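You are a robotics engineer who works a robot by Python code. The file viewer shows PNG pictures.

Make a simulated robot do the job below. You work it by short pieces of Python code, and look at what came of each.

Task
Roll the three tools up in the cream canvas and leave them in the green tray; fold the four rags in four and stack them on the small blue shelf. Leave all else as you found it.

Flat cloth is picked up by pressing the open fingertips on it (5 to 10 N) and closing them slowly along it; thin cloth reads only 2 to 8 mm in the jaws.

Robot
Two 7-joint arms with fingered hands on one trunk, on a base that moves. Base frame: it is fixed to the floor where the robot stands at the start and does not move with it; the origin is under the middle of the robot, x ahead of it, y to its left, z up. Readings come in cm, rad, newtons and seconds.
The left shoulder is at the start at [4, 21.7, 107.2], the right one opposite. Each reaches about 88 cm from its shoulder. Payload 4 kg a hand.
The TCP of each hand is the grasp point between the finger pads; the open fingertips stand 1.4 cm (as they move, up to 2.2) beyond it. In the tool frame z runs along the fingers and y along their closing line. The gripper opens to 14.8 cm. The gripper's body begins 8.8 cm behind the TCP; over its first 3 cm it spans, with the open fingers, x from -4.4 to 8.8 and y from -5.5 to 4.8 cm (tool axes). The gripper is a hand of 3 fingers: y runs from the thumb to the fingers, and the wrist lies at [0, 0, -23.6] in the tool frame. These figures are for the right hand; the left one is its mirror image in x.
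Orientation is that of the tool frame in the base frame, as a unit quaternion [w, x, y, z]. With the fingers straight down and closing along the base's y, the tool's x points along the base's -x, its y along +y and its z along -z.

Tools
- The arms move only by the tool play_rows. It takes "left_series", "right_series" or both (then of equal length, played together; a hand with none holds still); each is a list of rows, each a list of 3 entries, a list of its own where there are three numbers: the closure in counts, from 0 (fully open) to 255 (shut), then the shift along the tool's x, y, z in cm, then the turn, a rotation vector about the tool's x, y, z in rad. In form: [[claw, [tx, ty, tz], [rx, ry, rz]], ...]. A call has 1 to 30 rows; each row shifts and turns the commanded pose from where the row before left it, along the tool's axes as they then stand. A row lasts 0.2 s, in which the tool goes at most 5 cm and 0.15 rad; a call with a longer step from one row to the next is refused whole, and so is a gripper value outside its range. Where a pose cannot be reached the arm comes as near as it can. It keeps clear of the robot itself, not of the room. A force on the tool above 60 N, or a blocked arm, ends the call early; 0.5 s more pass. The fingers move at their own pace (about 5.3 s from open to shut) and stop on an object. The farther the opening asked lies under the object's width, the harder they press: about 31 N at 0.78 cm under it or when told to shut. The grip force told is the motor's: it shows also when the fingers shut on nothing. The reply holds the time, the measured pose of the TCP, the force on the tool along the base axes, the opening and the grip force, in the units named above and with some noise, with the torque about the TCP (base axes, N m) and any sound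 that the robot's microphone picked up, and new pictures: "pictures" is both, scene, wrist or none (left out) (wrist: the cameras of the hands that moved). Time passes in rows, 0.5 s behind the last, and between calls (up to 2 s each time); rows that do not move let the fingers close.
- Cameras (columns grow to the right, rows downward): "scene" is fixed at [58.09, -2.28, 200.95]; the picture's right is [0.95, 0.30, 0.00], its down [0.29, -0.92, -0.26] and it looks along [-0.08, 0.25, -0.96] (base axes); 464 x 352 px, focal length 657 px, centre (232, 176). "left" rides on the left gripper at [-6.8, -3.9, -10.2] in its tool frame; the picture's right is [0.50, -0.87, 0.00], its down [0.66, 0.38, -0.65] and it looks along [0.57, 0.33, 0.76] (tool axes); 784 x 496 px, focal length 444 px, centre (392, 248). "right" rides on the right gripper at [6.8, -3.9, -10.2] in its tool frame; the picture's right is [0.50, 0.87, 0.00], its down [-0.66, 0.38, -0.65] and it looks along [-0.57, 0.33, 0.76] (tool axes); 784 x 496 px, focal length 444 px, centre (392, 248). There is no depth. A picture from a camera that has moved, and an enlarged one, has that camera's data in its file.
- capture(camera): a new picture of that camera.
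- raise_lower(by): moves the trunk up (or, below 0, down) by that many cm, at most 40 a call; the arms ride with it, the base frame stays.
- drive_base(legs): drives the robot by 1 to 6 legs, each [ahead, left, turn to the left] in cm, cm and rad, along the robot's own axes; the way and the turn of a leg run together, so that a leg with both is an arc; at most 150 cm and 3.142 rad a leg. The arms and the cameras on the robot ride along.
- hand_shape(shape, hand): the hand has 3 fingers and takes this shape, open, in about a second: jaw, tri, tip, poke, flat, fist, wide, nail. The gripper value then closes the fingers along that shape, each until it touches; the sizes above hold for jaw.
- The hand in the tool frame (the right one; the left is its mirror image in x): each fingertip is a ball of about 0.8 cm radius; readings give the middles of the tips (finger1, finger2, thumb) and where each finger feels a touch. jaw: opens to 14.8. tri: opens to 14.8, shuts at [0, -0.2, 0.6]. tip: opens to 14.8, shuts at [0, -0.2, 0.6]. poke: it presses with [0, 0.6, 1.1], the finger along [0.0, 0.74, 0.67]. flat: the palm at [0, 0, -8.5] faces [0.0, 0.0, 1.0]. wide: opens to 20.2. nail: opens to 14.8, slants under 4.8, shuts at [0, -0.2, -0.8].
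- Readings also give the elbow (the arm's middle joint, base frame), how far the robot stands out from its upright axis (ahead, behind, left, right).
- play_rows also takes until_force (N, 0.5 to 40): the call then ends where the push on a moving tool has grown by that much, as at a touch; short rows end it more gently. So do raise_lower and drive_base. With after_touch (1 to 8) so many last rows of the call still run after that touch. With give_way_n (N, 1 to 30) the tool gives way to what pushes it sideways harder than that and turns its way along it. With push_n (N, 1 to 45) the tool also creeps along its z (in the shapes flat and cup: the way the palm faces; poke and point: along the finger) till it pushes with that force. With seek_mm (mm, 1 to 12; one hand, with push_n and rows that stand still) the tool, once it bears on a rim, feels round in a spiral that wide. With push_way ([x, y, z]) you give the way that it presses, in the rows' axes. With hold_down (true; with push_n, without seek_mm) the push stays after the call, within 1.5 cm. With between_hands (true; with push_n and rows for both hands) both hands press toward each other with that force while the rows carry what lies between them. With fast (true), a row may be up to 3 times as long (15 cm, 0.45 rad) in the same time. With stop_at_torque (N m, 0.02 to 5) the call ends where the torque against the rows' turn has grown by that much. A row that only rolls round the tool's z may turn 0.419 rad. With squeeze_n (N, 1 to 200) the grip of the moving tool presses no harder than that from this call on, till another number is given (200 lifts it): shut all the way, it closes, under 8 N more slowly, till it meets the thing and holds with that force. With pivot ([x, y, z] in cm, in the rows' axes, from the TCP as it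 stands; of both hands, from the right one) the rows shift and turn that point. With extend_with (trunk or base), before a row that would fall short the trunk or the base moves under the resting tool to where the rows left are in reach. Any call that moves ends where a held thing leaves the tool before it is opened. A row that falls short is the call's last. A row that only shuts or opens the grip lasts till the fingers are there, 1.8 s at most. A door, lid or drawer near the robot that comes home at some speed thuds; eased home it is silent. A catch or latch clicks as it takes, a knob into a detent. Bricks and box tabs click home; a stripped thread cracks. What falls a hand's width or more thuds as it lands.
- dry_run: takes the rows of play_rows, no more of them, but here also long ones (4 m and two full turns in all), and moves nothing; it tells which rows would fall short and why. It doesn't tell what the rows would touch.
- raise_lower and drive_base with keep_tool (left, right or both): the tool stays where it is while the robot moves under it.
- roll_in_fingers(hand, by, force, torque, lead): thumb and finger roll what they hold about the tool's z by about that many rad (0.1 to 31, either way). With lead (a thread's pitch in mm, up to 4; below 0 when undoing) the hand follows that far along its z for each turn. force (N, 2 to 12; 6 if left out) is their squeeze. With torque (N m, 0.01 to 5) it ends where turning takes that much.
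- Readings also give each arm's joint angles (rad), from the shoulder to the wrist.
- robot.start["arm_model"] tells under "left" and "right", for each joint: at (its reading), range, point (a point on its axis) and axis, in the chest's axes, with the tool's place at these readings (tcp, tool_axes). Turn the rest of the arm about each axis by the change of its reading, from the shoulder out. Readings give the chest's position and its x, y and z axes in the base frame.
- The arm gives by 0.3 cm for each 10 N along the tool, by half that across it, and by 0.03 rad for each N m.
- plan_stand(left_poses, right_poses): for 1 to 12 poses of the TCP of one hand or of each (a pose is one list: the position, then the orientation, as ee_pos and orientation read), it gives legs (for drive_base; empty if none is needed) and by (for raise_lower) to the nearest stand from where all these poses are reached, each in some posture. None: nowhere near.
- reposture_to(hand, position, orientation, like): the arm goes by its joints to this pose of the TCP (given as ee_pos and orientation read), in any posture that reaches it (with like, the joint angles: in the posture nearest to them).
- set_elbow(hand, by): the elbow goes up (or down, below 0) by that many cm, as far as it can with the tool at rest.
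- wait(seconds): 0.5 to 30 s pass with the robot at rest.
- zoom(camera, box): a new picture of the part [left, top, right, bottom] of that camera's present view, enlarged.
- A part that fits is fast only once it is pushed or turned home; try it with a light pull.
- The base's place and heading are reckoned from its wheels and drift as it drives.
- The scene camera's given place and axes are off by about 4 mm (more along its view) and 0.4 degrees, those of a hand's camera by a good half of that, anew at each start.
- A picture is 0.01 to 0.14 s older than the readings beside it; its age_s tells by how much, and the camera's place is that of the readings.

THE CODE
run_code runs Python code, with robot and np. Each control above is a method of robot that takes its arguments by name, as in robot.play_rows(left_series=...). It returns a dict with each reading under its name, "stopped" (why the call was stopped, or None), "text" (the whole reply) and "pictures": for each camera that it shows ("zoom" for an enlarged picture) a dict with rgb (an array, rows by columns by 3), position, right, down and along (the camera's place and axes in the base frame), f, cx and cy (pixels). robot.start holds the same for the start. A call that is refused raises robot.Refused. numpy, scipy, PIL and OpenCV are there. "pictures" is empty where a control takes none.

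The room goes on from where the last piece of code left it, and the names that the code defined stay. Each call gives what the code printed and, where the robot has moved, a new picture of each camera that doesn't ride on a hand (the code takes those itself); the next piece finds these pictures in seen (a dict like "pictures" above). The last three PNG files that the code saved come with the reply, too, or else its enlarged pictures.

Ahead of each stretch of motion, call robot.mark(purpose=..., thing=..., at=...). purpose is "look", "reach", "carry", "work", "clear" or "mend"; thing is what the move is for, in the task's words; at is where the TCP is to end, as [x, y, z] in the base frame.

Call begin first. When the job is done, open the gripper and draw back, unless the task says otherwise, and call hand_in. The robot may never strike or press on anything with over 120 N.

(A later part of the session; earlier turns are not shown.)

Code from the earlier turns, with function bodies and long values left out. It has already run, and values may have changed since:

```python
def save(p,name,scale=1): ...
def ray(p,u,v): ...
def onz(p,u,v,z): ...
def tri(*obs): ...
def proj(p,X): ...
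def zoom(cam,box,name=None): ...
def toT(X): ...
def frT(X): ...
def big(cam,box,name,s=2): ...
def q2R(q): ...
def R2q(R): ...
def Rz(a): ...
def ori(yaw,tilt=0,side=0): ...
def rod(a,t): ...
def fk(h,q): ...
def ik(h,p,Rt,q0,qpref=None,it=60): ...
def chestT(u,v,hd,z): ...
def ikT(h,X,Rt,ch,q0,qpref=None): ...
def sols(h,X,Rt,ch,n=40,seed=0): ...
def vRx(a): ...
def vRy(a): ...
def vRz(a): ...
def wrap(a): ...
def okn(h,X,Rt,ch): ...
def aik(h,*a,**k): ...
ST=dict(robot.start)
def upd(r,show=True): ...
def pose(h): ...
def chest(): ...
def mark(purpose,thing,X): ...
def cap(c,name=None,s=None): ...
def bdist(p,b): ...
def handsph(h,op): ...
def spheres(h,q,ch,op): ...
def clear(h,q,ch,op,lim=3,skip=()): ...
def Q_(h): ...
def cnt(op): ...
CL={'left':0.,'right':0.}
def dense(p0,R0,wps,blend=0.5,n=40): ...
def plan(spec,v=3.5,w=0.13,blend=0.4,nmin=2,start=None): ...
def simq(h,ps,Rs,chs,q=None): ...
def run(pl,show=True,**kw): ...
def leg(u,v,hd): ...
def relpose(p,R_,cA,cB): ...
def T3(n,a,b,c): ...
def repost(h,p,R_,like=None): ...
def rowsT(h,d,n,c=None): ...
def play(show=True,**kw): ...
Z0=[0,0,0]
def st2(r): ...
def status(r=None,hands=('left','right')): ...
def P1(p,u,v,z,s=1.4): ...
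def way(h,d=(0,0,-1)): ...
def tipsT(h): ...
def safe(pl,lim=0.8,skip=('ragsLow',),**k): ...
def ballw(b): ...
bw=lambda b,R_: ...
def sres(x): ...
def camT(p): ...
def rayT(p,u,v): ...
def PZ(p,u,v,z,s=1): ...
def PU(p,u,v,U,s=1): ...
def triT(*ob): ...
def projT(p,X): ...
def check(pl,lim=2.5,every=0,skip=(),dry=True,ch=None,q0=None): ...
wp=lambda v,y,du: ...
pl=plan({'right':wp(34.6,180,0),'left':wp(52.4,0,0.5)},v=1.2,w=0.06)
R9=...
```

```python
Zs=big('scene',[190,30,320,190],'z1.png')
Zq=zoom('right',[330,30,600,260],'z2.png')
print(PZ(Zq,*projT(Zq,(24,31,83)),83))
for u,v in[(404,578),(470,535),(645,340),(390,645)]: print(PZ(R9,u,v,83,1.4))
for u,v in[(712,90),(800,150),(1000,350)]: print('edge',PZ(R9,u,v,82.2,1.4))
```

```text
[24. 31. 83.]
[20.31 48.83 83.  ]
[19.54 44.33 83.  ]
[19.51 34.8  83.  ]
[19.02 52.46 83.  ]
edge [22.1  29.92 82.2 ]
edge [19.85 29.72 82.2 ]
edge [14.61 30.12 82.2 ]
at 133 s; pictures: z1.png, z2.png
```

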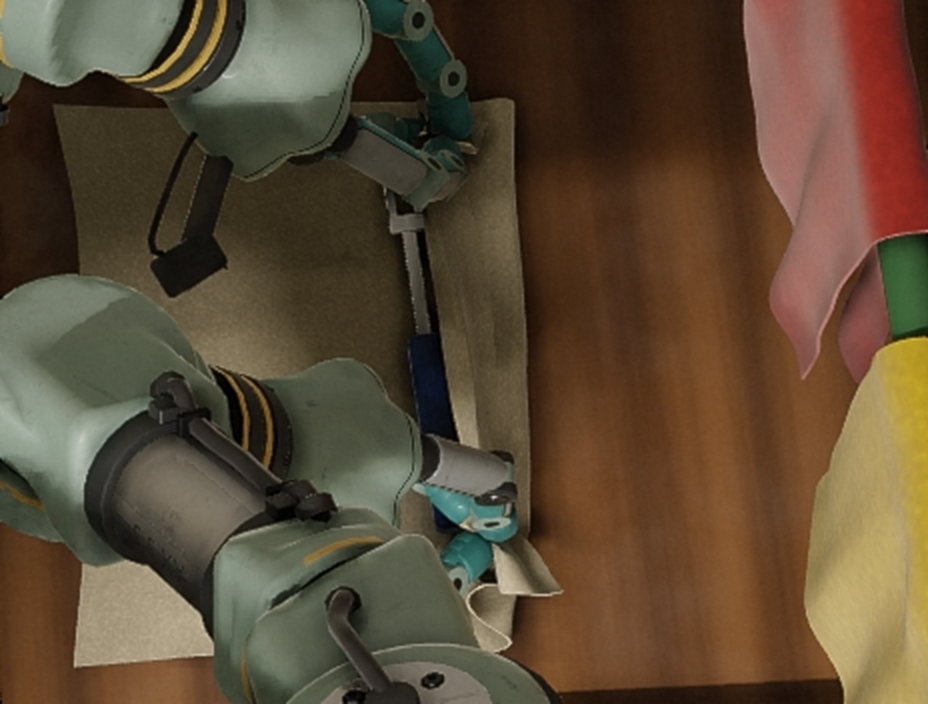

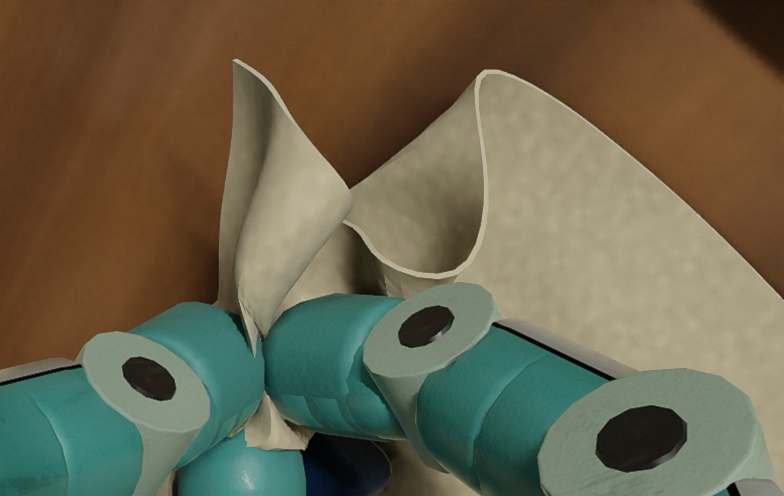

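```python
mark('work','cream canvas',(14.5,34.6,85))
wp=lambda v,y:[((19.9,v,85.5),ori(y,33))]
pl=plan({'right':wp(34.7,180),'left':wp(52.4,0)},v=0.6,w=0.05)
wp=lambda v,y:[((19.2,v,85.6),ori(y,25),cnt(2.8)),((17,v,85.2),ori(y,22)),((14.5,v,84.8),ori(y,22))]
st={h:(pl[h]['ps'][-1],pl[h]['Rs'][-1]) for h in pl}
pl2=plan({'right':wp(34.7,180),'left':wp(52.4,0)},v=0.7,w=0.035,start=st)
for h in pl:
    for k in('rows','cs'): pl[h][k]=pl[h][k]+pl2[h][k][(k=='cs'):]
    pl[h]['ps']=np.vstack([pl[h]['ps'],pl2[h]['ps'][1:]]);pl[h]['Rs']=np.vstack([pl[h]['Rs'],pl2[h]['Rs'][1:]])
ok=safe(pl,every=4)
```

```text
0 [ 1.51 -0.12 -2.22  1.72 -2.84  1.69  1.87] [ 15.67  14.34 120.15] 0.02 {}
   4 [ 1.5  -0.07 -2.14  1.72 -2.73  1.63  1.8 ] [ 16.27  12.94 120.16] 0.01 {}
   8 [ 1.49 -0.03 -2.07  1.7  -2.61  1.58  1.71] [ 16.8   11.49 120.04] 0.0 {}
   12 [ 1.48 -0.02 -2.04  1.72 -2.56  1.58  1.71] [ 16.79  11.33 119.55] 0.01 {}
   16 [ 1.47 -0.05 -2.06  1.77 -2.59  1.61  1.76] [ 16.43  12.18 119.19] 0.0 {}
right 16 rows; end q [ 1.47 -0.05 -2.06  1.77 -2.59  1.61  1.76] elb [ 16.43  12.18 119.19] maxerr 0.02 close: {}
   0 [0.24 0.   0.1  1.98 2.73 1.89 2.26] [-16.7   44.43  89.41] 0.01 {}
   4 [0.28 0.07 0.02 1.97 2.63 2.08 2.26] [-15.72  46.92  90.04] 0.01 {}
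   8 [ 0.35  0.14 -0.07  1.94  2.56  2.27  2.25] [-14.27  49.81  91.2 ] 0.0 {'handle': ('elbow', 0.8)}
   12 [ 0.34  0.21 -0.13  1.97  2.53  2.41  2.25] [-15.19  51.95  91.45] 0.01 {'handle': ('elbow', -0.7)}
   16 [ 0.28  0.23 -0.12  2.05  2.54  2.43  2.25] [-17.35  52.33  90.82] 0.0 {'wallL': ('elbow', 2.4), 'handle': ('fore', -0.9)}
left 16 rows; end q [ 0.28  0.23 -0.12  2.05  2.54  2.43  2.25] elb [-17.35  52.33  90.82] maxerr 0.01 close: {'handle': ('fore', -1.0, 14), 'wallL': ('elbow', 2.4, 15)}
dry: ['every row is in reach']
arm-arm (4.4, 'cam', 'body', 4)
NOT SAFE
at 133 s; pictures: scene
```

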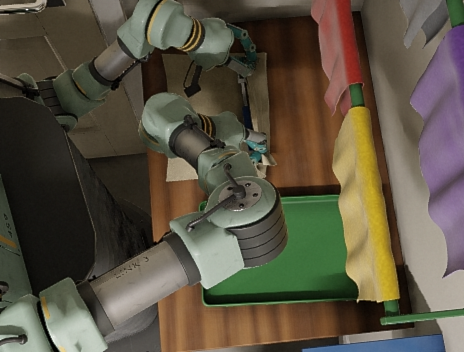

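```python
def trunk_sim(dz,n=8):
    c0=chest();q0={}
    for h in('left','right'):
        p,R_=pose(h);s=simq(h,[p]*n,[R_]*n,[(c0[0]+[0,0,dz*t],c0[1]) for t in np.linspace(0,1,n)]);q0[h]=s[-1][0];print(h,s[-1][0],s[-1][2],round(s[-1][1],2))
    return (c0[0]+[0,0,dz],c0[1]),q0
def join(a,b):
    o={}
    for h in a: o[h]=dict(rows=a[h]['rows']+b[h]['rows'],cs=a[h]['cs']+b[h]['cs'][1:],ps=np.vstack([a[h]['ps'],b[h]['ps'][1:]]),Rs=np.vstack([a[h]['Rs'],b[h]['Rs'][1:]]))
    return o
def endof(pl): return {h:(pl[h]['ps'][-1],pl[h]['Rs'][-1]) for h in pl}
c1,q0=trunk_sim(9.2)
check(pl,dry=False,ch=c1,q0=q0,every=4)
wp=lambda v,y,u:[((10,v,86),ori(y,10)),((u,v,84),ori(y,0))]
pl3=plan({'right':wp(34.7,180,6),'left':wp(52.4,0,8)},start=endof(pl),v=2);check(join(pl,pl3),dry=False,ch=c1,q0=q0,every=4);
```

```text
left [ 0.17 -0.17  0.29  1.75  2.84  1.52  2.14] [-17.67  38.53  98.31] 0.04
right [ 1.35 -0.2  -2.4   1.48 -2.84  1.5   2.01] [ 13.31  16.5  123.52] 0.02
   0 [ 1.35 -0.2  -2.4   1.48 -2.84  1.5   2.01] [ 13.31  16.51 123.52] 0.01 {}
   4 [ 1.36 -0.16 -2.32  1.5  -2.73  1.43  1.94] [ 14.13  15.22 123.99] 0.01 {}
   8 [ 1.37 -0.11 -2.26  1.5  -2.61  1.35  1.85] [ 14.86  13.85 124.27] 0.0 {}
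   12 [ 1.36 -0.1  -2.23  1.53 -2.56  1.35  1.83] [ 14.89  13.59 123.97] 0.0 {}
   16 [ 1.34 -0.13 -2.24  1.57 -2.6   1.39  1.89] [ 14.45  14.29 123.57] 0.0 {}
right 16 rows; end q [ 1.34 -0.13 -2.24  1.57 -2.6   1.39  1.89] elb [ 14.45  14.29 123.57] maxerr 0.01 close: {}
   0 [ 0.17 -0.17  0.29  1.75  2.84  1.52  2.13] [-17.65  38.5   98.32] 0.02 {}
   4 [ 0.2  -0.13  0.23  1.76  2.71  1.69  2.15] [-16.89  39.72  98.46] 0.01 {}
   8 [ 0.25 -0.09  0.17  1.74  2.59  1.87  2.14] [-15.65  41.47  98.83] 0.0 {}
   12 [ 0.22 -0.05  0.13  1.77  2.54  2.    2.13] [-16.7  42.5  98.5] 0.01 {}
   16 [ 0.16 -0.04  0.14  1.84  2.55  2.01  2.11] [-18.87  42.32  97.88] 0.0 {}
left 16 rows; end q [ 0.16 -0.04  0.14  1.84  2.55  2.01  2.11] elb [-18.87  42.32  97.88] maxerr 0.02 close: {}
arm-arm (4.4, 'cam', 'body', 4)
   0 [ 1.35 -0.2  -2.4   1.48 -2.84  1.5   2.01] [ 13.31  16.51 123.52] 0.01 {}
   4 [ 1.36 -0.16 -2.32  1.5  -2.73  1.43  1.94] [ 14.13  15.22 123.99] 0.01 {}
   8 [ 1.37 -0.11 -2.26  1.5  -2.61  1.35  1.85] [ 14.86  13.85 124.27] 0.0 {}
   12 [ 1.36 -0.1  -2.23  1.53 -2.56  1.35  1.83] [ 14.89  13.59 123.97] 0.0 {}
   16 [ 1.34 -0.13 -2.24  1.57 -2.6   1.39  1.89] [ 14.45  14.29 123.57] 0.0 {}
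   20 [ 1.32 -0.07 -2.12  1.62 -2.36  1.32  1.75] [ 15.03  12.44 122.84] 0.0 {}
right 22 rows; end q [ 1.27 -0.06 -2.1   1.59 -2.28  1.29  1.69] elb [ 14.67  11.93 121.24] maxerr 0.02 close: {}
   0 [ 0.17 -0.17  0.29  1.75  2.84  1.52  2.13] [-17.65  38.5   98.32] 0.02 {}
   4 [ 0.2  -0.13  0.23  1.76  2.71  1.69  2.15] [-16.89  39.72  98.46] 0.01 {}
   8 [ 0.25 -0.09  0.17  1.74  2.59  1.87  2.14] [-15.65  41.47  98.83] 0.0 {}
   12 [ 0.22 -0.05  0.13  1.77  2.54  2.    2.13] [-16.7  42.5  98.5] 0.01 {}
   16 [ 0.16 -0.04  0.14  1.84  2.55  2.01  2.11] [-18.87  42.32  97.88] 0.0 {}
   20 [ 0.2   0.16 -0.08  1.86  2.34  2.52  2.04] [-19.15  49.14  98.64] 0.0 {'handle': ('elbow', -0.9)}
left 22 rows; end q [ 0.23  0.2  -0.15  1.79  2.32  2.61  2.03] elb [-18.6   50.75  99.18] maxerr 0.02 close: {'handle': ('elbow', -2.5, 22)}
arm-arm (3.9, 'cam', 'body', 22)
at 133 s; pictures: none, as the robot has not moved
```

```python
r=upd(robot.raise_lower(by=9.1,keep_tool='both'))
wp=lambda v,y:[((19.9,v,85.5),ori(y,33))]
pl=plan({'right':wp(34.7,180),'left':wp(52.4,0)},v=0.6,w=0.05)
wp=lambda v,y:[((19.2,v,85.6),ori(y,25),cnt(2.8)),((17,v,85.2),ori(y,22)),((14.5,v,84.8),ori(y,22))]
pl=join(pl,plan({'right':wp(34.7,180),'left':wp(52.4,0)},v=0.7,w=0.035,start=endof(pl)))
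if safe(pl):
    r=run(pl)
    R9=cap('right','r.png');L9=cap('left','l.png');Zs=big('scene',[190,30,320,190],'z1.png')
```

```text
* left hand out of reach, approached as far as the arm can row 1
L p [20.86 52.48 85.43] z [ 0.64 -0.   -0.77] y [ 0.77 -0.    0.64] open 0.34 grip 19.4 F [-0.24 -2.61  4.5 ] elb [-19.  41.  96.] q [ 0.15 -0.08  0.18  1.82  2.85  1.58  2.25]
R p [20.95 34.54 85.42] z [ 0.64 -0.   -0.77] y [-0.77 -0.   -0.64] open 0.47 grip 20.0 F [1.66 1.36 2.4 ] elb [ 14.  16. 123.] q [ 1.38 -0.18 -2.36  1.56 -2.87  1.57  1.98]
t 134.7 base [-26.25  19.52] 0.246 chest z 131.57
right 16 rows; end q [ 1.37 -0.11 -2.21  1.62 -2.6   1.43  1.87] elb [ 14.96  13.93 122.85] maxerr 0.02 close: {}
left 16 rows; end q [0.17 0.05 0.04 1.89 2.58 2.08 2.2 ] elb [-19.33  45.58  96.23] maxerr 0.02 close: {}
dry: ['every row is in reach']
arm-arm (4.4, 'cam', 'body', 4)
SAFE
L p [14.56 52.47 84.81] z [ 0.38  0.   -0.92] y [0.92 0.01 0.38] open 2.94 grip 0.0 F [0.43 0.25 1.9 ] elb [-20.  46.  96.] q [0.16 0.07 0.02 1.91 2.6  2.07 2.24]
R p [14.52 34.67 84.78] z [ 0.38  0.   -0.93] y [-0.93  0.   -0.38] open 2.91 grip 0.1 F [ 0.88 -0.48  1.1 ] elb [ 15.  13. 122.] q [ 1.36 -0.1  -2.19  1.64 -2.64  1.47  1.87]
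t 138.4 base [-26.25  19.52] 0.246 chest z 131.58
at 138 s; pictures: scene, r.png, l.png, z1.png
```

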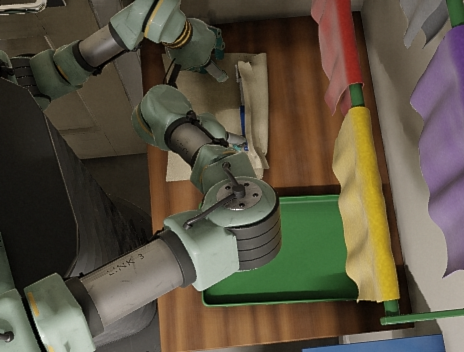

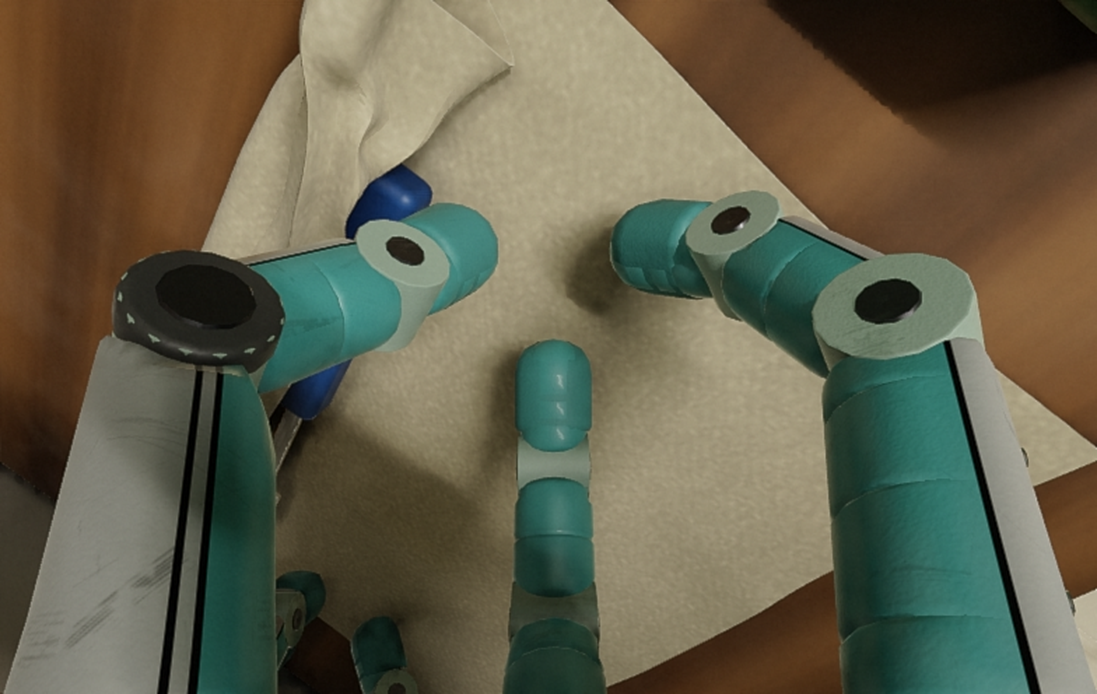

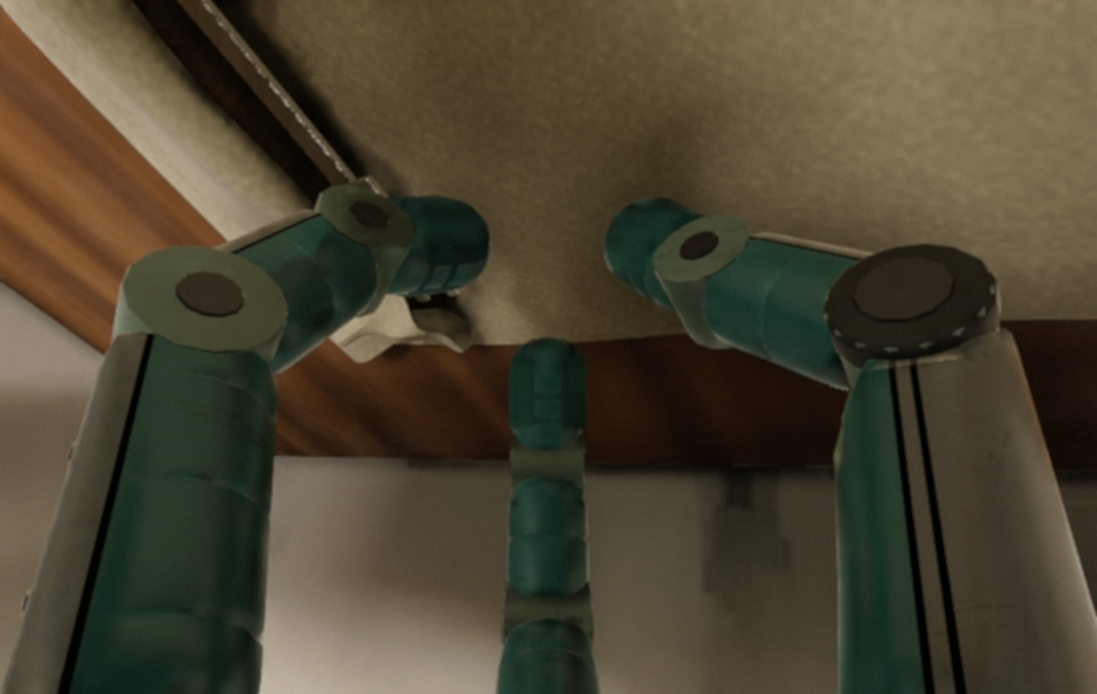

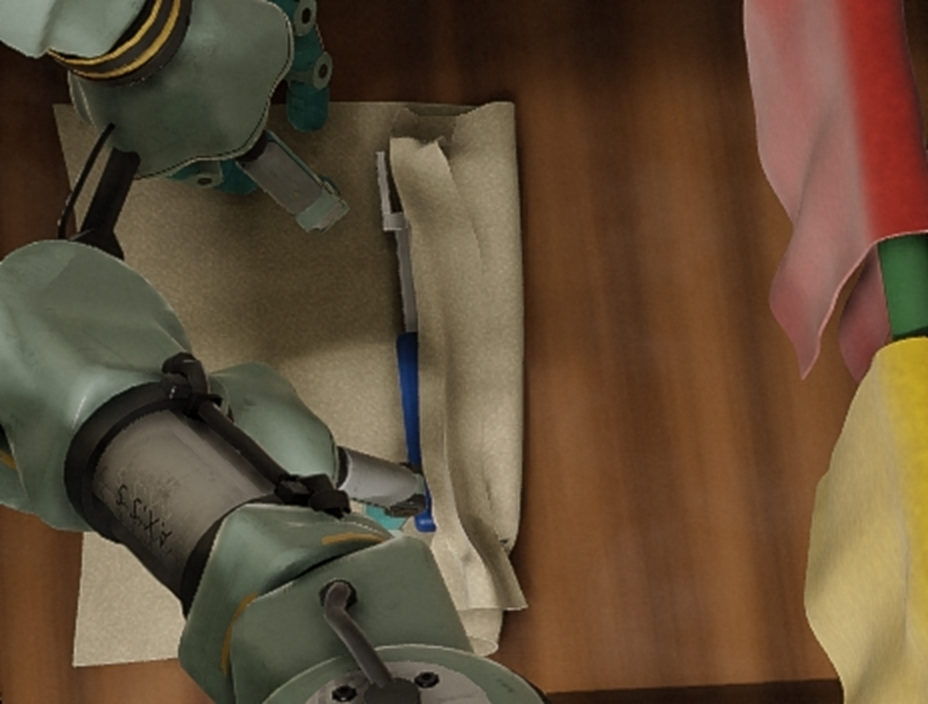

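```python
for u,v in[(1097,448),(1040,484),(830,573),(620,682)]: print('R near',PZ(R9,u,v,82.1,1.4))
for u,v in[(53,103),(70,200),(80,570),(74,666)]: print('S near',PZ(Zs,u,v,82.1,2))
for u,v in[(378,152),(398,340),(418,530),(514,102),(524,330),(518,540),(500,650),(390,140),(418,330),(440,500)]: print('bundle',PZ(Zs,u,v,83.2,2))
for z0 in(0,1.6):
  c=(chest()[0]+[0,0,z0],chest()[1])
  for z in(83.5,85):
    Q,E=aik('left',(6.3,51.5,z),ori(0,0),c,q3=np.linspace(-.3,.4,8));g=Q[:,5]>0
    print(z0,z,[(e.round(0).tolist(),round(q[5],2)) for q,e in zip(Q[g],E[g])])
print(ST['trunk travel left (down, up)'])
```

```text
R near [ 3.53 30.93 82.1 ]
R near [ 3.45 32.27 82.1 ]
R near [ 4.21 37.69 82.1 ]
R near [ 4.75 47.11 82.1 ]
S near [ 4.44 57.37 82.1 ]
S near [ 4.84 52.57 82.1 ]
S near [ 3.99 35.34 82.1 ]
S near [ 3.41 31.11 82.1 ]
bundle [18.67 52.97 83.2 ]
bundle [18.61 44.02 83.2 ]
bundle [18.56 35.3  83.2 ]
bundle [24.94 54.76 83.2 ]
bundle [24.12 43.92 83.2 ]
bundle [22.75 34.42 83.2 ]
bundle [21.43 29.67 83.2 ]
bundle [19.26 53.49 83.2 ]
bundle [19.53 44.39 83.2 ]
bundle [19.64 36.55 83.2 ]
0 83.5 [([-20.0, 55.0, 98.0], np.float64(2.61)), ([-20.0, 52.0, 97.0], np.float64(2.72)), ([-20.0, 49.0, 97.0], np.float64(2.82)), ([-17.0, 39.0, 97.0], np.float64(2.82)), ([-15.0, 37.0, 97.0], np.float64(2.72)), ([-14.0, 34.0, 98.0], np.float64(2.61))]
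0 85 [([-20.0, 55.0, 99.0], np.float64(2.73)), ([-13.0, 34.0, 99.0], np.float64(2.72))]
1.6 83.5 [([-21.0, 54.0, 100.0], np.float64(2.5)), ([-20.0, 52.0, 99.0], np.float64(2.59)), ([-20.0, 49.0, 98.0], np.float64(2.66)), ([-19.0, 45.0, 98.0], np.float64(2.7)), ([-18.0, 42.0, 98.0], np.float64(2.69)), ([-17.0, 39.0, 98.0], np.float64(2.65)), ([-16.0, 37.0, 99.0], np.float64(2.58)), ([-15.0, 34.0, 100.0], np.float64(2.5))]
1.6 85 [([-20.0, 55.0, 100.0], np.float64(2.6)), ([-20.0, 52.0, 99.0], np.float64(2.71)), ([-20.0, 49.0, 98.0], np.float64(2.81)), ([-17.0, 39.0, 98.0], np.float64(2.8)), ([-15.0, 37.0, 99.0], np.float64(2.71)), ([-14.0, 34.0, 100.0], np.float64(2.6))]
[-48.6, 1.9]
at 138 s; pictures: none, as the robot has not moved
```

```python
mark('reach','cream canvas',(5.2,34.8,83.5))
c=(chest()[0]+[0,0,1.7],chest()[1])
tgL=(np.array([6.8,52.8,84.4]),ori(0,1))
Q,E=aik('left',*tgL,c,q3=np.linspace(-.3,.4,29));g=Q[:,5]>0;i=np.argmin(abs(E[g][:,1]-44));qL=Q[g][i];print(qL,E[g][i])
for t in np.linspace(0,1,6):
    q=Q_('left')*(1-t)+qL*t;s=spheres('left',q,c,3);print(s[3],s[4][:,2],s[0][:3,2],clear('left',q,c,3))
```

```text
[ 0.19 -0.    0.1   1.85  1.96  2.72  1.63] [-18.2   43.95  98.06]
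[14.33 52.39 86.85] [ 0.39  0.   -0.92] [86.75 86.74 85.41] {'handle': ('elbow', 2.1)}
[12.54 52.99 86.01] [ 0.3   0.02 -0.95] [85.83 85.73 84.74] {'handle': ('elbow', 2.5)}
[10.84 53.3  85.38] [ 0.22  0.03 -0.98] [85.11 84.97 84.29] {'handle': ('elbow', 3.0)}
[ 9.3  53.35 84.93] [ 0.14  0.03 -0.99] [84.56 84.43 84.01] {}
[ 7.99 53.16 84.62] [ 0.08  0.02 -1.  ] [84.15 84.06 83.85] {}
[ 6.95 52.79 84.41] [ 0.02  0.   -1.  ] [83.84 83.83 83.76] {}
at 138 s; pictures: none, as the robot has not moved
```

```python
r=upd(robot.raise_lower(by=1.7),False)
r=repost('left',*tgL,like=qL)
pl=plan({'right':[((6,34.8,86),ori(178,6),cnt(3.4)),((4.65,34.8,84.1),ori(176,0))],'left':[((6.9,52.8,84.3),ori(0,0.5),cnt(3.4)),((6.9,52.8,84.1),ori(0,0))]},v=2,w=0.09)
if safe(pl):
    r=run(pl,show=False)
    c=int(round(CL['left']))
    r=play(left_series=rowsT('left',(0,0,-0.5),2)+[[c,Z0,Z0]]*4,right_series=rowsT('right',(0,0,-0.5),2)+[[c,Z0,Z0]]*4,push_n=7)
    print(tipsT('left'),tipsT('right'))
    R9=cap('right','r.png');L9=cap('left','l.png')
```

```text
L p [ 6.83 52.82 84.4 ] z [ 0.02 -0.   -1.  ] y [1.   0.   0.02] open 2.94 grip 0.0 F [ 0.09 -0.04  0.9 ] elb [-19.  45.  98.] q [0.18 0.02 0.07 1.87 1.94 2.77 1.62]
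R p [14.54 34.69 86.46] z [ 0.38  0.   -0.93] y [-0.93  0.   -0.38] open 2.91 grip 0.1 F [ 0.36 -0.69  0.8 ] elb [ 15.  14. 124.] q [ 1.37 -0.1  -2.2   1.64 -2.63  1.46  1.87]
t 142.2 base [-26.25  19.52] 0.246 chest z 133.19
right 7 rows; end q [ 1.23 -0.05 -2.05  1.62 -2.35  1.37  1.76] elb [ 14.35  11.64 119.91] maxerr 0.01 close: {}
left 7 rows; end q [0.2  0.01 0.08 1.83 1.94 2.75 1.63] elb [-17.98  44.48  98.08] maxerr 0.02 close: {}
dry: ['every row is in reach']
arm-arm (4.2, 'cam', 'body', 7)
SAFE
  * left_mean force [-0.97, 1.04, 8.59]
  * right_mean force [-0.01, 0.19, 3.76]
  * right_touch [[2.04, 1.13, 1.51], [-2.12, 1.07, 1.5], None]
L p [ 6.96 52.76 83.52] z [ 0.  0. -1.] y [1. 0. 0.] open 3.32 grip 0.0 F [-0.45 -0.03  8.6 ] elb [-18.  44.  98.] q [ 0.19 -0.01  0.1   1.83  1.95  2.71  1.63]
R p [ 4.62 34.8  83.5 ] z [-0.01  0.   -1.  ] y [-1.    0.08  0.01] open 3.44 grip 0.0 F [-0.16  0.39  5.9 ] elb [ 14.  11. 119.] q [ 1.22 -0.04 -2.04  1.62 -2.37  1.37  1.76]
t 146.1 base [-26.25  19.52] 0.246 chest z 133.2
[[ 8.2  50.67 82.91]
 [ 8.23 54.91 82.89]
 [ 4.55 52.77 82.94]] [[ 3.22 32.75 82.9 ]
 [ 3.65 37.1  82.95]
 [ 7.1  34.6  82.89]]
at 146 s; pictures: scene, r.png, l.png
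```

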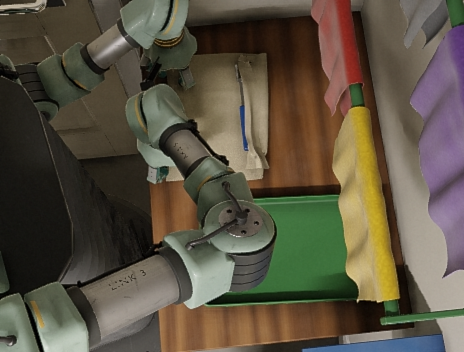

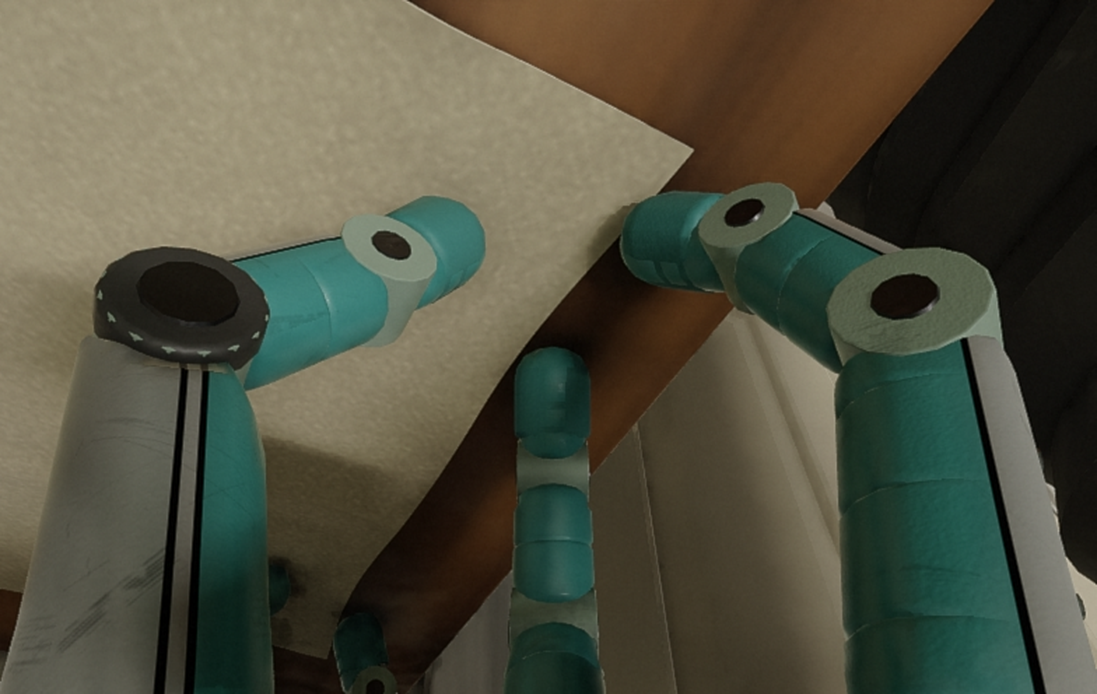

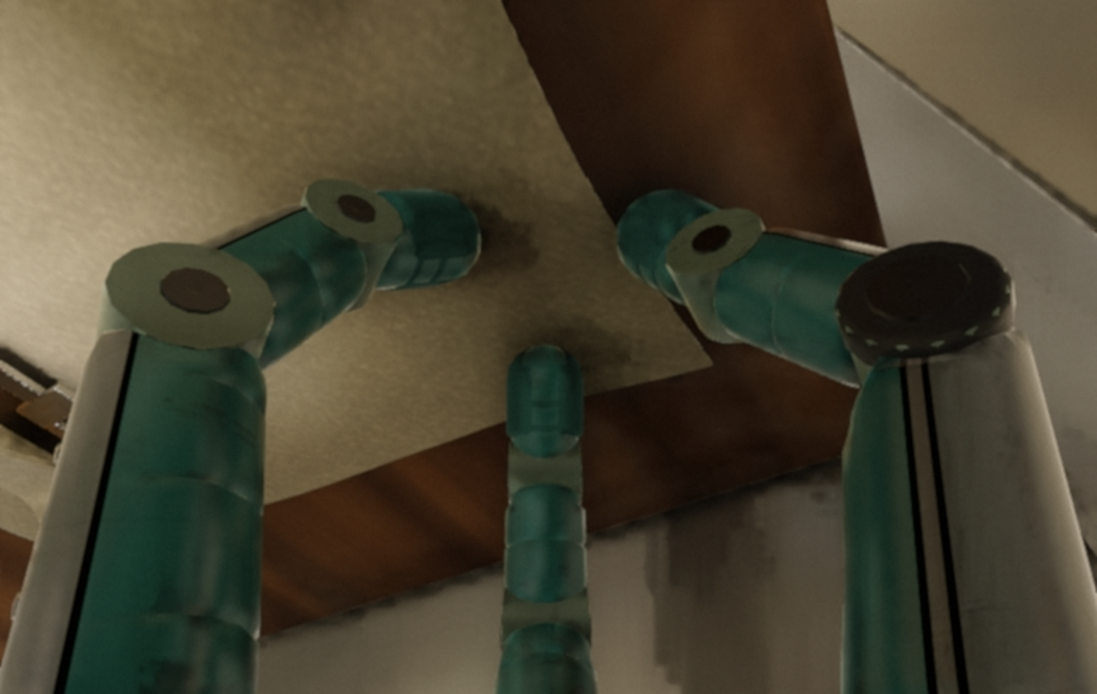

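```python
mark('work','cream canvas',(6.5,34.8,83.5))
r=play(left_series=rowsT('left',(0.6,0,0),6,255)+[[255,Z0,Z0]]*3,right_series=rowsT('right',(1.8,0,0),6,255)+[[255,Z0,Z0]]*3,push_n=7,squeeze_n=20)
print(ST['left_fingertips'],ST['right_fingertips'])
R9=cap('right','r.png');L9=cap('left','l.png')
```

```text
* left_mean force [-0.69, -0.56, 5.94]
  * right_mean force [-2.56, -0.94, 8.83]
  * right_touch [None, [-0.41, 0.28, 1.17], None]
L p [ 7.5  52.71 83.57] z [-0.  0. -1.] y [ 1.  0. -0.] open 0.0 grip 19.3 F [-0.66 -0.26  5.  ] elb [-18.  44.  98.] q [ 0.21 -0.02  0.1   1.81  1.95  2.7   1.64]
R p [ 6.44 34.86 83.62] z [-0.01  0.   -1.  ] y [-1.    0.08  0.01] open 0.0 grip 20.2 F [-0.57  1.22  4.7 ] elb [ 14.  11. 120.] q [ 1.23 -0.03 -2.03  1.58 -2.34  1.36  1.71]
t 148.4 base [-26.24  19.52] 0.246 chest z 133.19
[[-0.86, 0.53, 0.39], [0.55, 0.69, 0.6], [0.01, -0.64, 0.57]] [[0.54, 0.57, 0.67], [-0.6, 0.46, 0.72], [-0.02, -0.67, 0.71]]
at 148 s; pictures: scene, r.png, l.png
```

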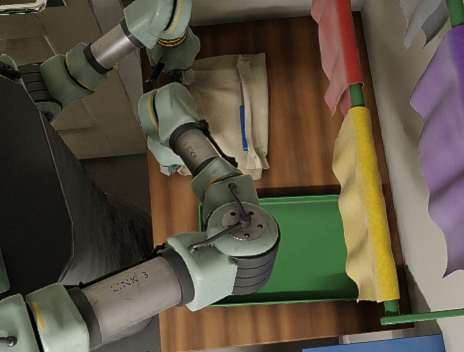

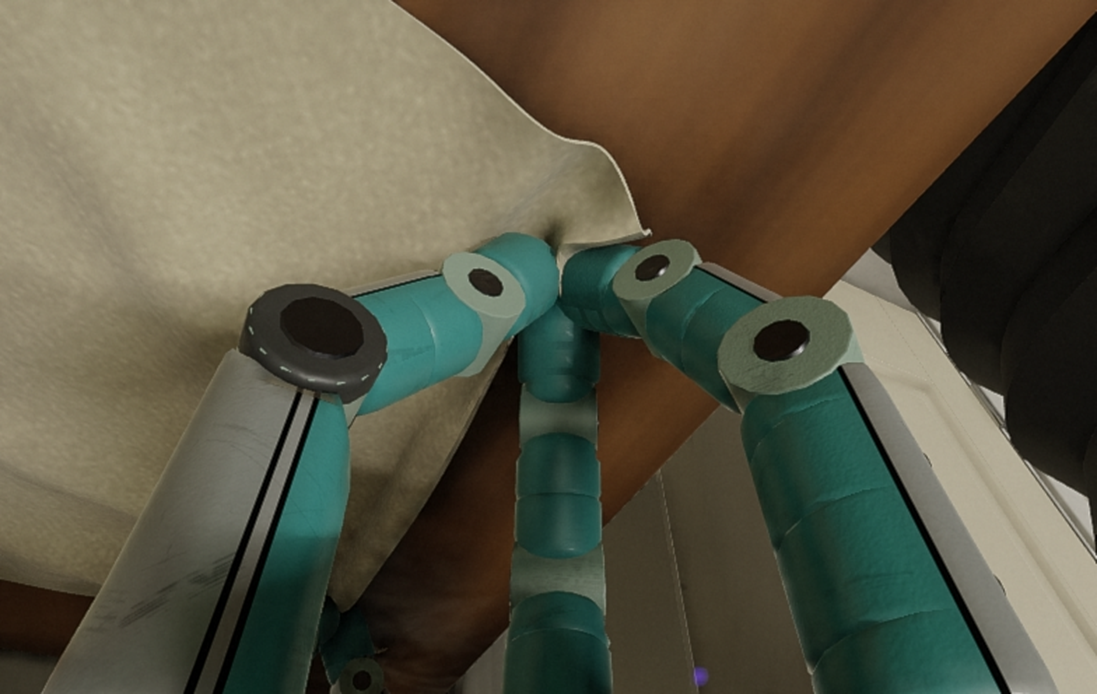

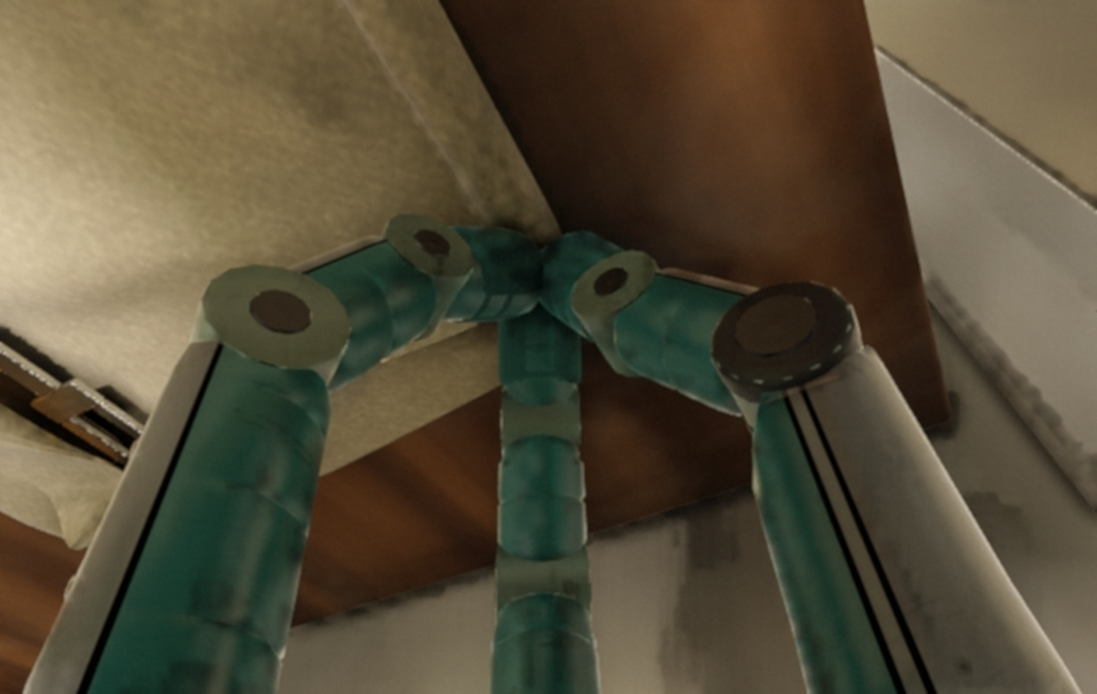

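```python
mark('work','cream canvas',(26.5,34.8,85))
pl=plan({'right':[((8.3,34.8,86.3),ori(177,8))],'left':[((9.0,52.7,86.3),ori(0,8))]},v=1.0,w=0.06)
if safe(pl):
    r=run(pl)
    R9=cap('right','r.png');L9=cap('left','l.png')
```

```text
right 5 rows; end q [ 1.31 -0.06 -2.07  1.66 -2.44  1.42  1.8 ] elb [ 15.02  12.05 122.4 ] maxerr 0.02 close: {}
left 5 rows; end q [ 0.2  -0.06  0.16  1.91  2.03  2.6   1.66] elb [-17.41  42.06  98.15] maxerr 0.01 close: {}
dry: ['every row is in reach']
arm-arm (4.3, 'cam', 'body', 1)
SAFE
L p [ 9.01 52.71 86.13] z [ 0.14  0.   -0.99] y [ 0.99 -0.    0.14] open 0.0 grip 20.2 F [ 0.12 -0.49  0.1 ] elb [-18.  42.  98.] q [ 0.19 -0.07  0.17  1.93  2.03  2.61  1.65]
R p [ 8.33 34.78 86.16] z [ 0.14 -0.   -0.99] y [-0.99  0.05 -0.14] open 0.0 grip 19.8 F [-0.74  0.31  0.3 ] elb [ 15.  12. 122.] q [ 1.31 -0.06 -2.08  1.68 -2.46  1.44  1.81]
t 150.1 base [-26.25  19.52] 0.246 chest z 133.19
at 150 s; pictures: scene, r.png, l.png
```

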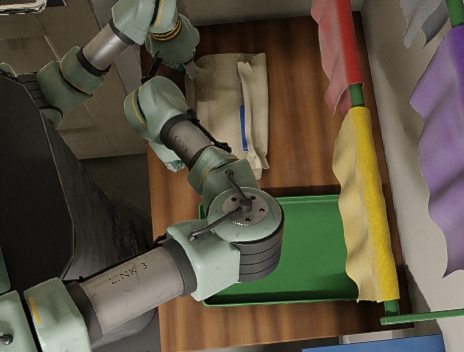

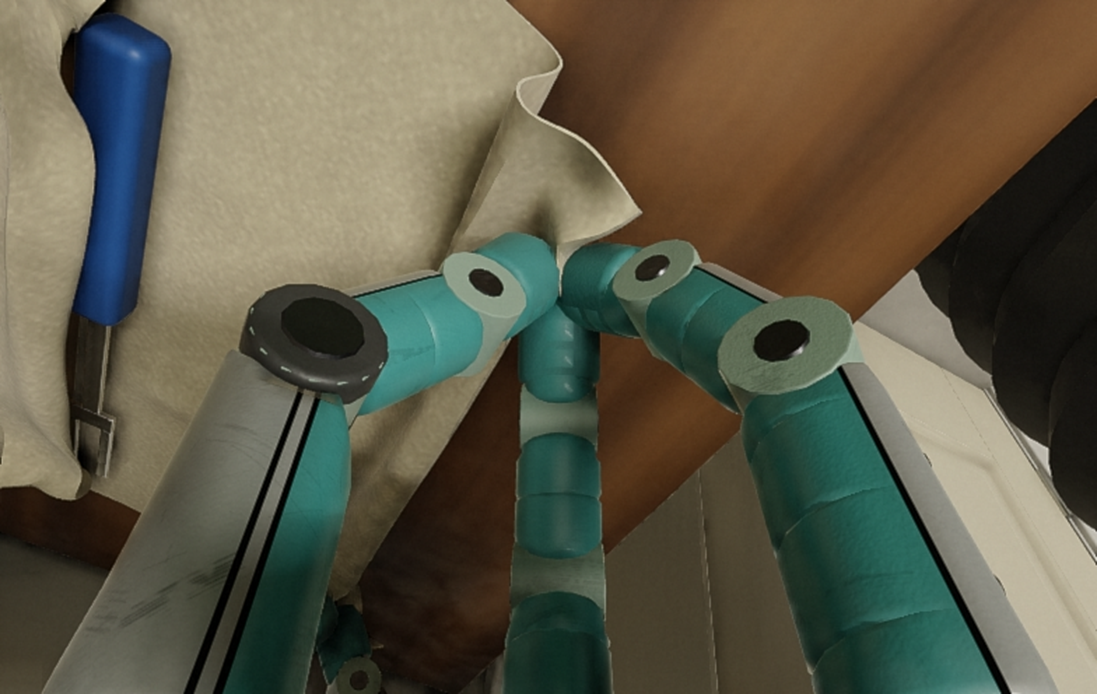

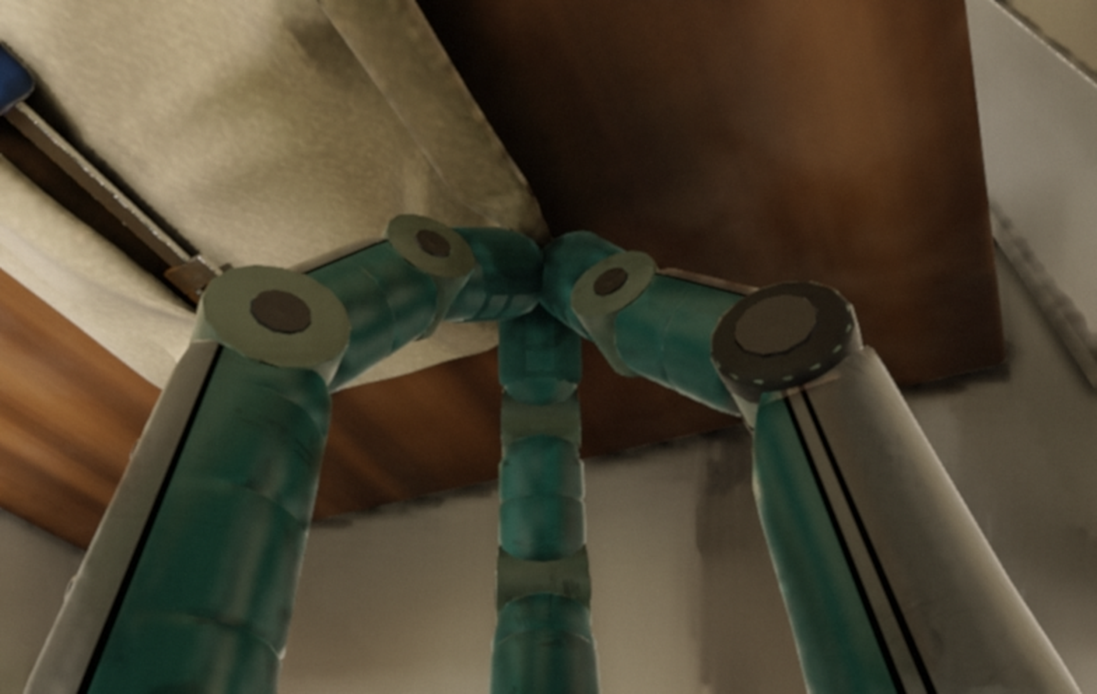

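```python
wp=lambda v,y,du:[((12,v,90),ori(y,20)),((18.5,v,92.3),ori(y,23)),((24.5+du,v,89.3),ori(y,19)),((26.3+du,v,85.6),ori(y,11))]
pl=plan({'right':wp(34.7,178,0.3),'left':wp(52.7,0,0)},v=1.8,w=0.07)
if safe(pl,every=4):
    r=run(pl)
    R9=cap('right','r.png');L9=cap('left','l.png');Zs=big('scene',[190,30,320,190],'z1.png')
```

```text
0 [ 1.3  -0.06 -2.07  1.66 -2.45  1.43  1.79] [ 15.05  12.08 122.25] 0.01 {}
   4 [ 1.42 -0.09 -2.13  1.73 -2.58  1.52  1.88] [ 15.69  13.31 126.46] 0.0 {}
   8 [ 1.46 -0.03 -2.11  1.61 -2.51  1.44  1.74] [ 16.63  11.54 127.83] 0.0 {}
   12 [ 1.37 -0.01 -2.06  1.27 -2.31  1.27  1.42] [ 16.26  10.65 124.56] 0.0 {}
right 14 rows; end q [ 1.3  -0.03 -2.02  1.07 -2.17  1.22  1.22] elb [ 15.4   11.28 122.4 ] maxerr 0.01 close: {'ragsLow': ('wrist', 0.5, 14)}
   0 [ 0.2  -0.08  0.18  1.91  2.03  2.58  1.66] [-17.35  41.57  98.13] 0.01 {}
   4 [ 0.23 -0.16  0.27  2.01  2.18  2.4   1.71] [-15.64  39.17  98.75] 0.0 {}
   8 [ 0.39 -0.2   0.29  1.83  2.21  2.26  1.79] [-10.34  38.89 101.11] 0.0 {}
   12 [ 0.56 -0.22  0.33  1.43  2.23  2.03  1.95] [ -5.29  39.63 104.36] 0.0 {}
left 14 rows; end q [ 0.63 -0.2   0.34  1.22  2.23  1.95  2.03] elb [ -3.28  40.72 105.99] maxerr 0.01 close: {'ragsLow': ('wrist', 0.8, 14)}
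dry: ['every row is in reach']
arm-arm (4.4, 'cam', 'body', 0)
SAFE
L p [26.27 52.74 85.61] z [ 0.19  0.   -0.98] y [ 0.98 -0.    0.19] open 0.0 grip 20.0 F [0.13 0.05 1.8 ] elb [ -4.  42. 105.] q [ 0.6  -0.16  0.24  1.26  2.28  2.01  2.06]
R p [26.59 34.69 85.61] z [ 0.2   0.01 -0.98] y [-0.98  0.04 -0.2 ] open 0.0 grip 19.7 F [-0.08 -0.18  1.1 ] elb [ 16.  11. 123.] q [ 1.31 -0.01 -2.01  1.13 -2.21  1.24  1.26]
t 153.6 base [-26.25  19.52] 0.246 chest z 133.13
at 154 s; pictures: scene, r.png, l.png, z1.png
```

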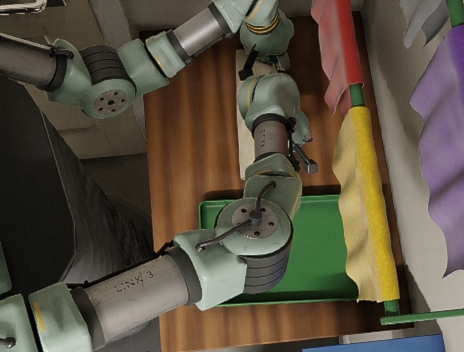

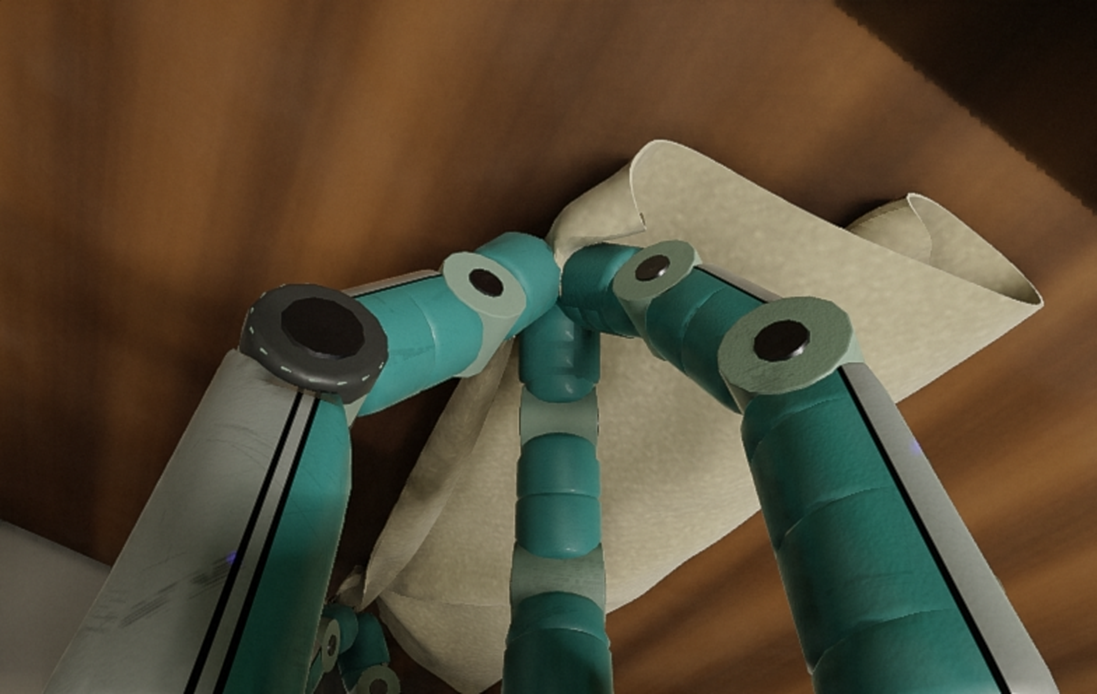

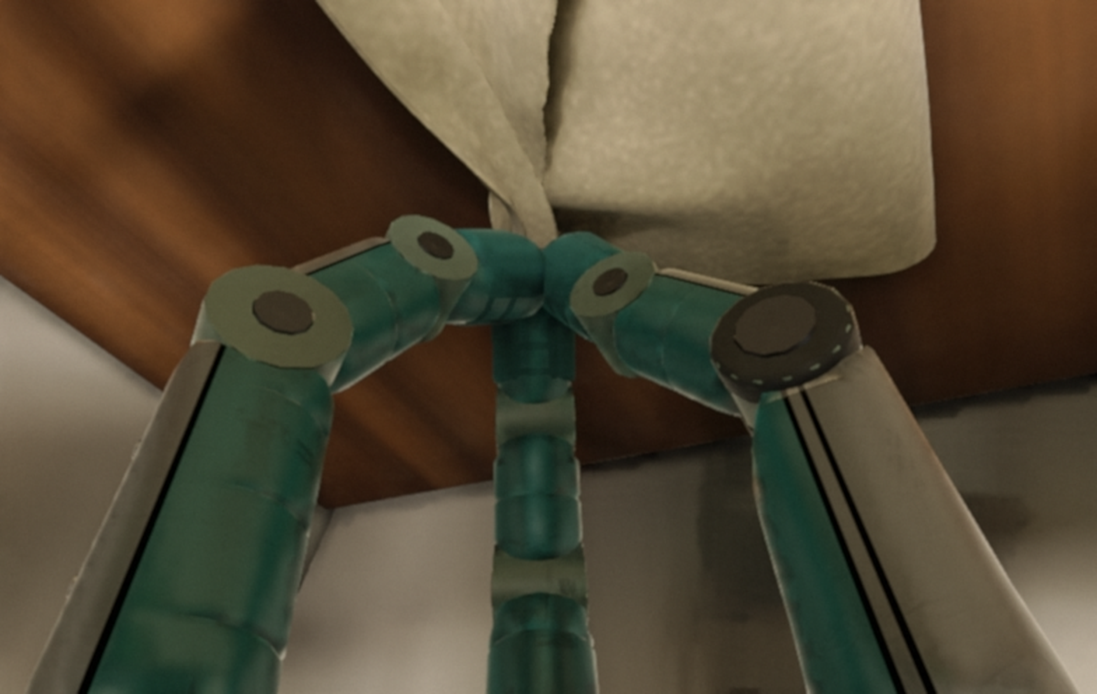

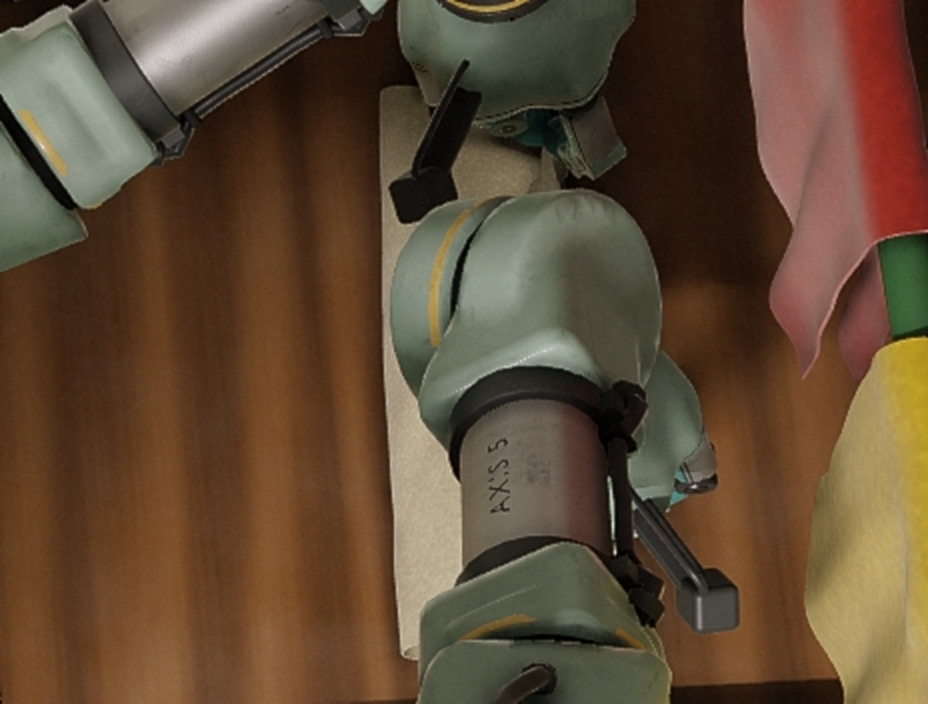

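```python
print([PZ(Zs,u,v,83.3,2) for u,v in[(380,90),(384,350),(402,655)]])
mark('work','cream canvas',(29.2,34.7,84.1))
pl=plan({'right':[((28.3,34.7,85),ori(178,10)),((29.3,34.7,84.1),ori(178,9))],'left':[((27.3,52.7,85),ori(0,10)),((27.9,52.7,84.1),ori(0,9))]},v=0.7,w=0.05)
if safe(pl):
    r=run(pl)
    R9=cap('right','r.png');L9=cap('left','l.png');Zs=big('scene',[190,30,320,190],'z1.png')
```

```text
[array([19.06, 55.91, 83.3 ]), array([17.96, 43.58, 83.3 ]), array([17.29, 29.84, 83.3 ])]
right 6 rows; end q [ 1.24 -0.08 -1.97  0.83 -2.08  1.21  1.  ] elb [ 14.27  12.79 120.5 ] maxerr 0.01 close: {'ragsLow': ('wrist', -2.6, 6)}
left 6 rows; end q [ 0.69 -0.16  0.28  1.04  2.31  1.86  2.15] elb [ -1.87  42.68 107.15] maxerr 0.02 close: {'ragsLow': ('wrist', -1.3, 6)}
dry: ['every row is in reach']
arm-arm (4.9, 'cam', 'body', 1)
SAFE
L p [27.92 52.71 84.03] z [ 0.16  0.   -0.99] y [ 0.99 -0.    0.16] open 0.0 grip 19.9 F [ 0.11 -0.26  2.6 ] elb [ -2.  42. 107.] q [ 0.68 -0.16  0.28  1.08  2.3   1.89  2.14]
R p [29.33 34.74 84.08] z [ 0.15 -0.   -0.99] y [-0.99  0.03 -0.15] open 0.0 grip 20.2 F [-0.33  0.25  1.  ] elb [ 14.  12. 121.] q [ 1.25 -0.07 -1.98  0.86 -2.08  1.22  1.02]
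t 155.9 base [-26.25  19.52] 0.246 chest z 133.13
at 156 s; pictures: scene, r.png, l.png, z1.png
```

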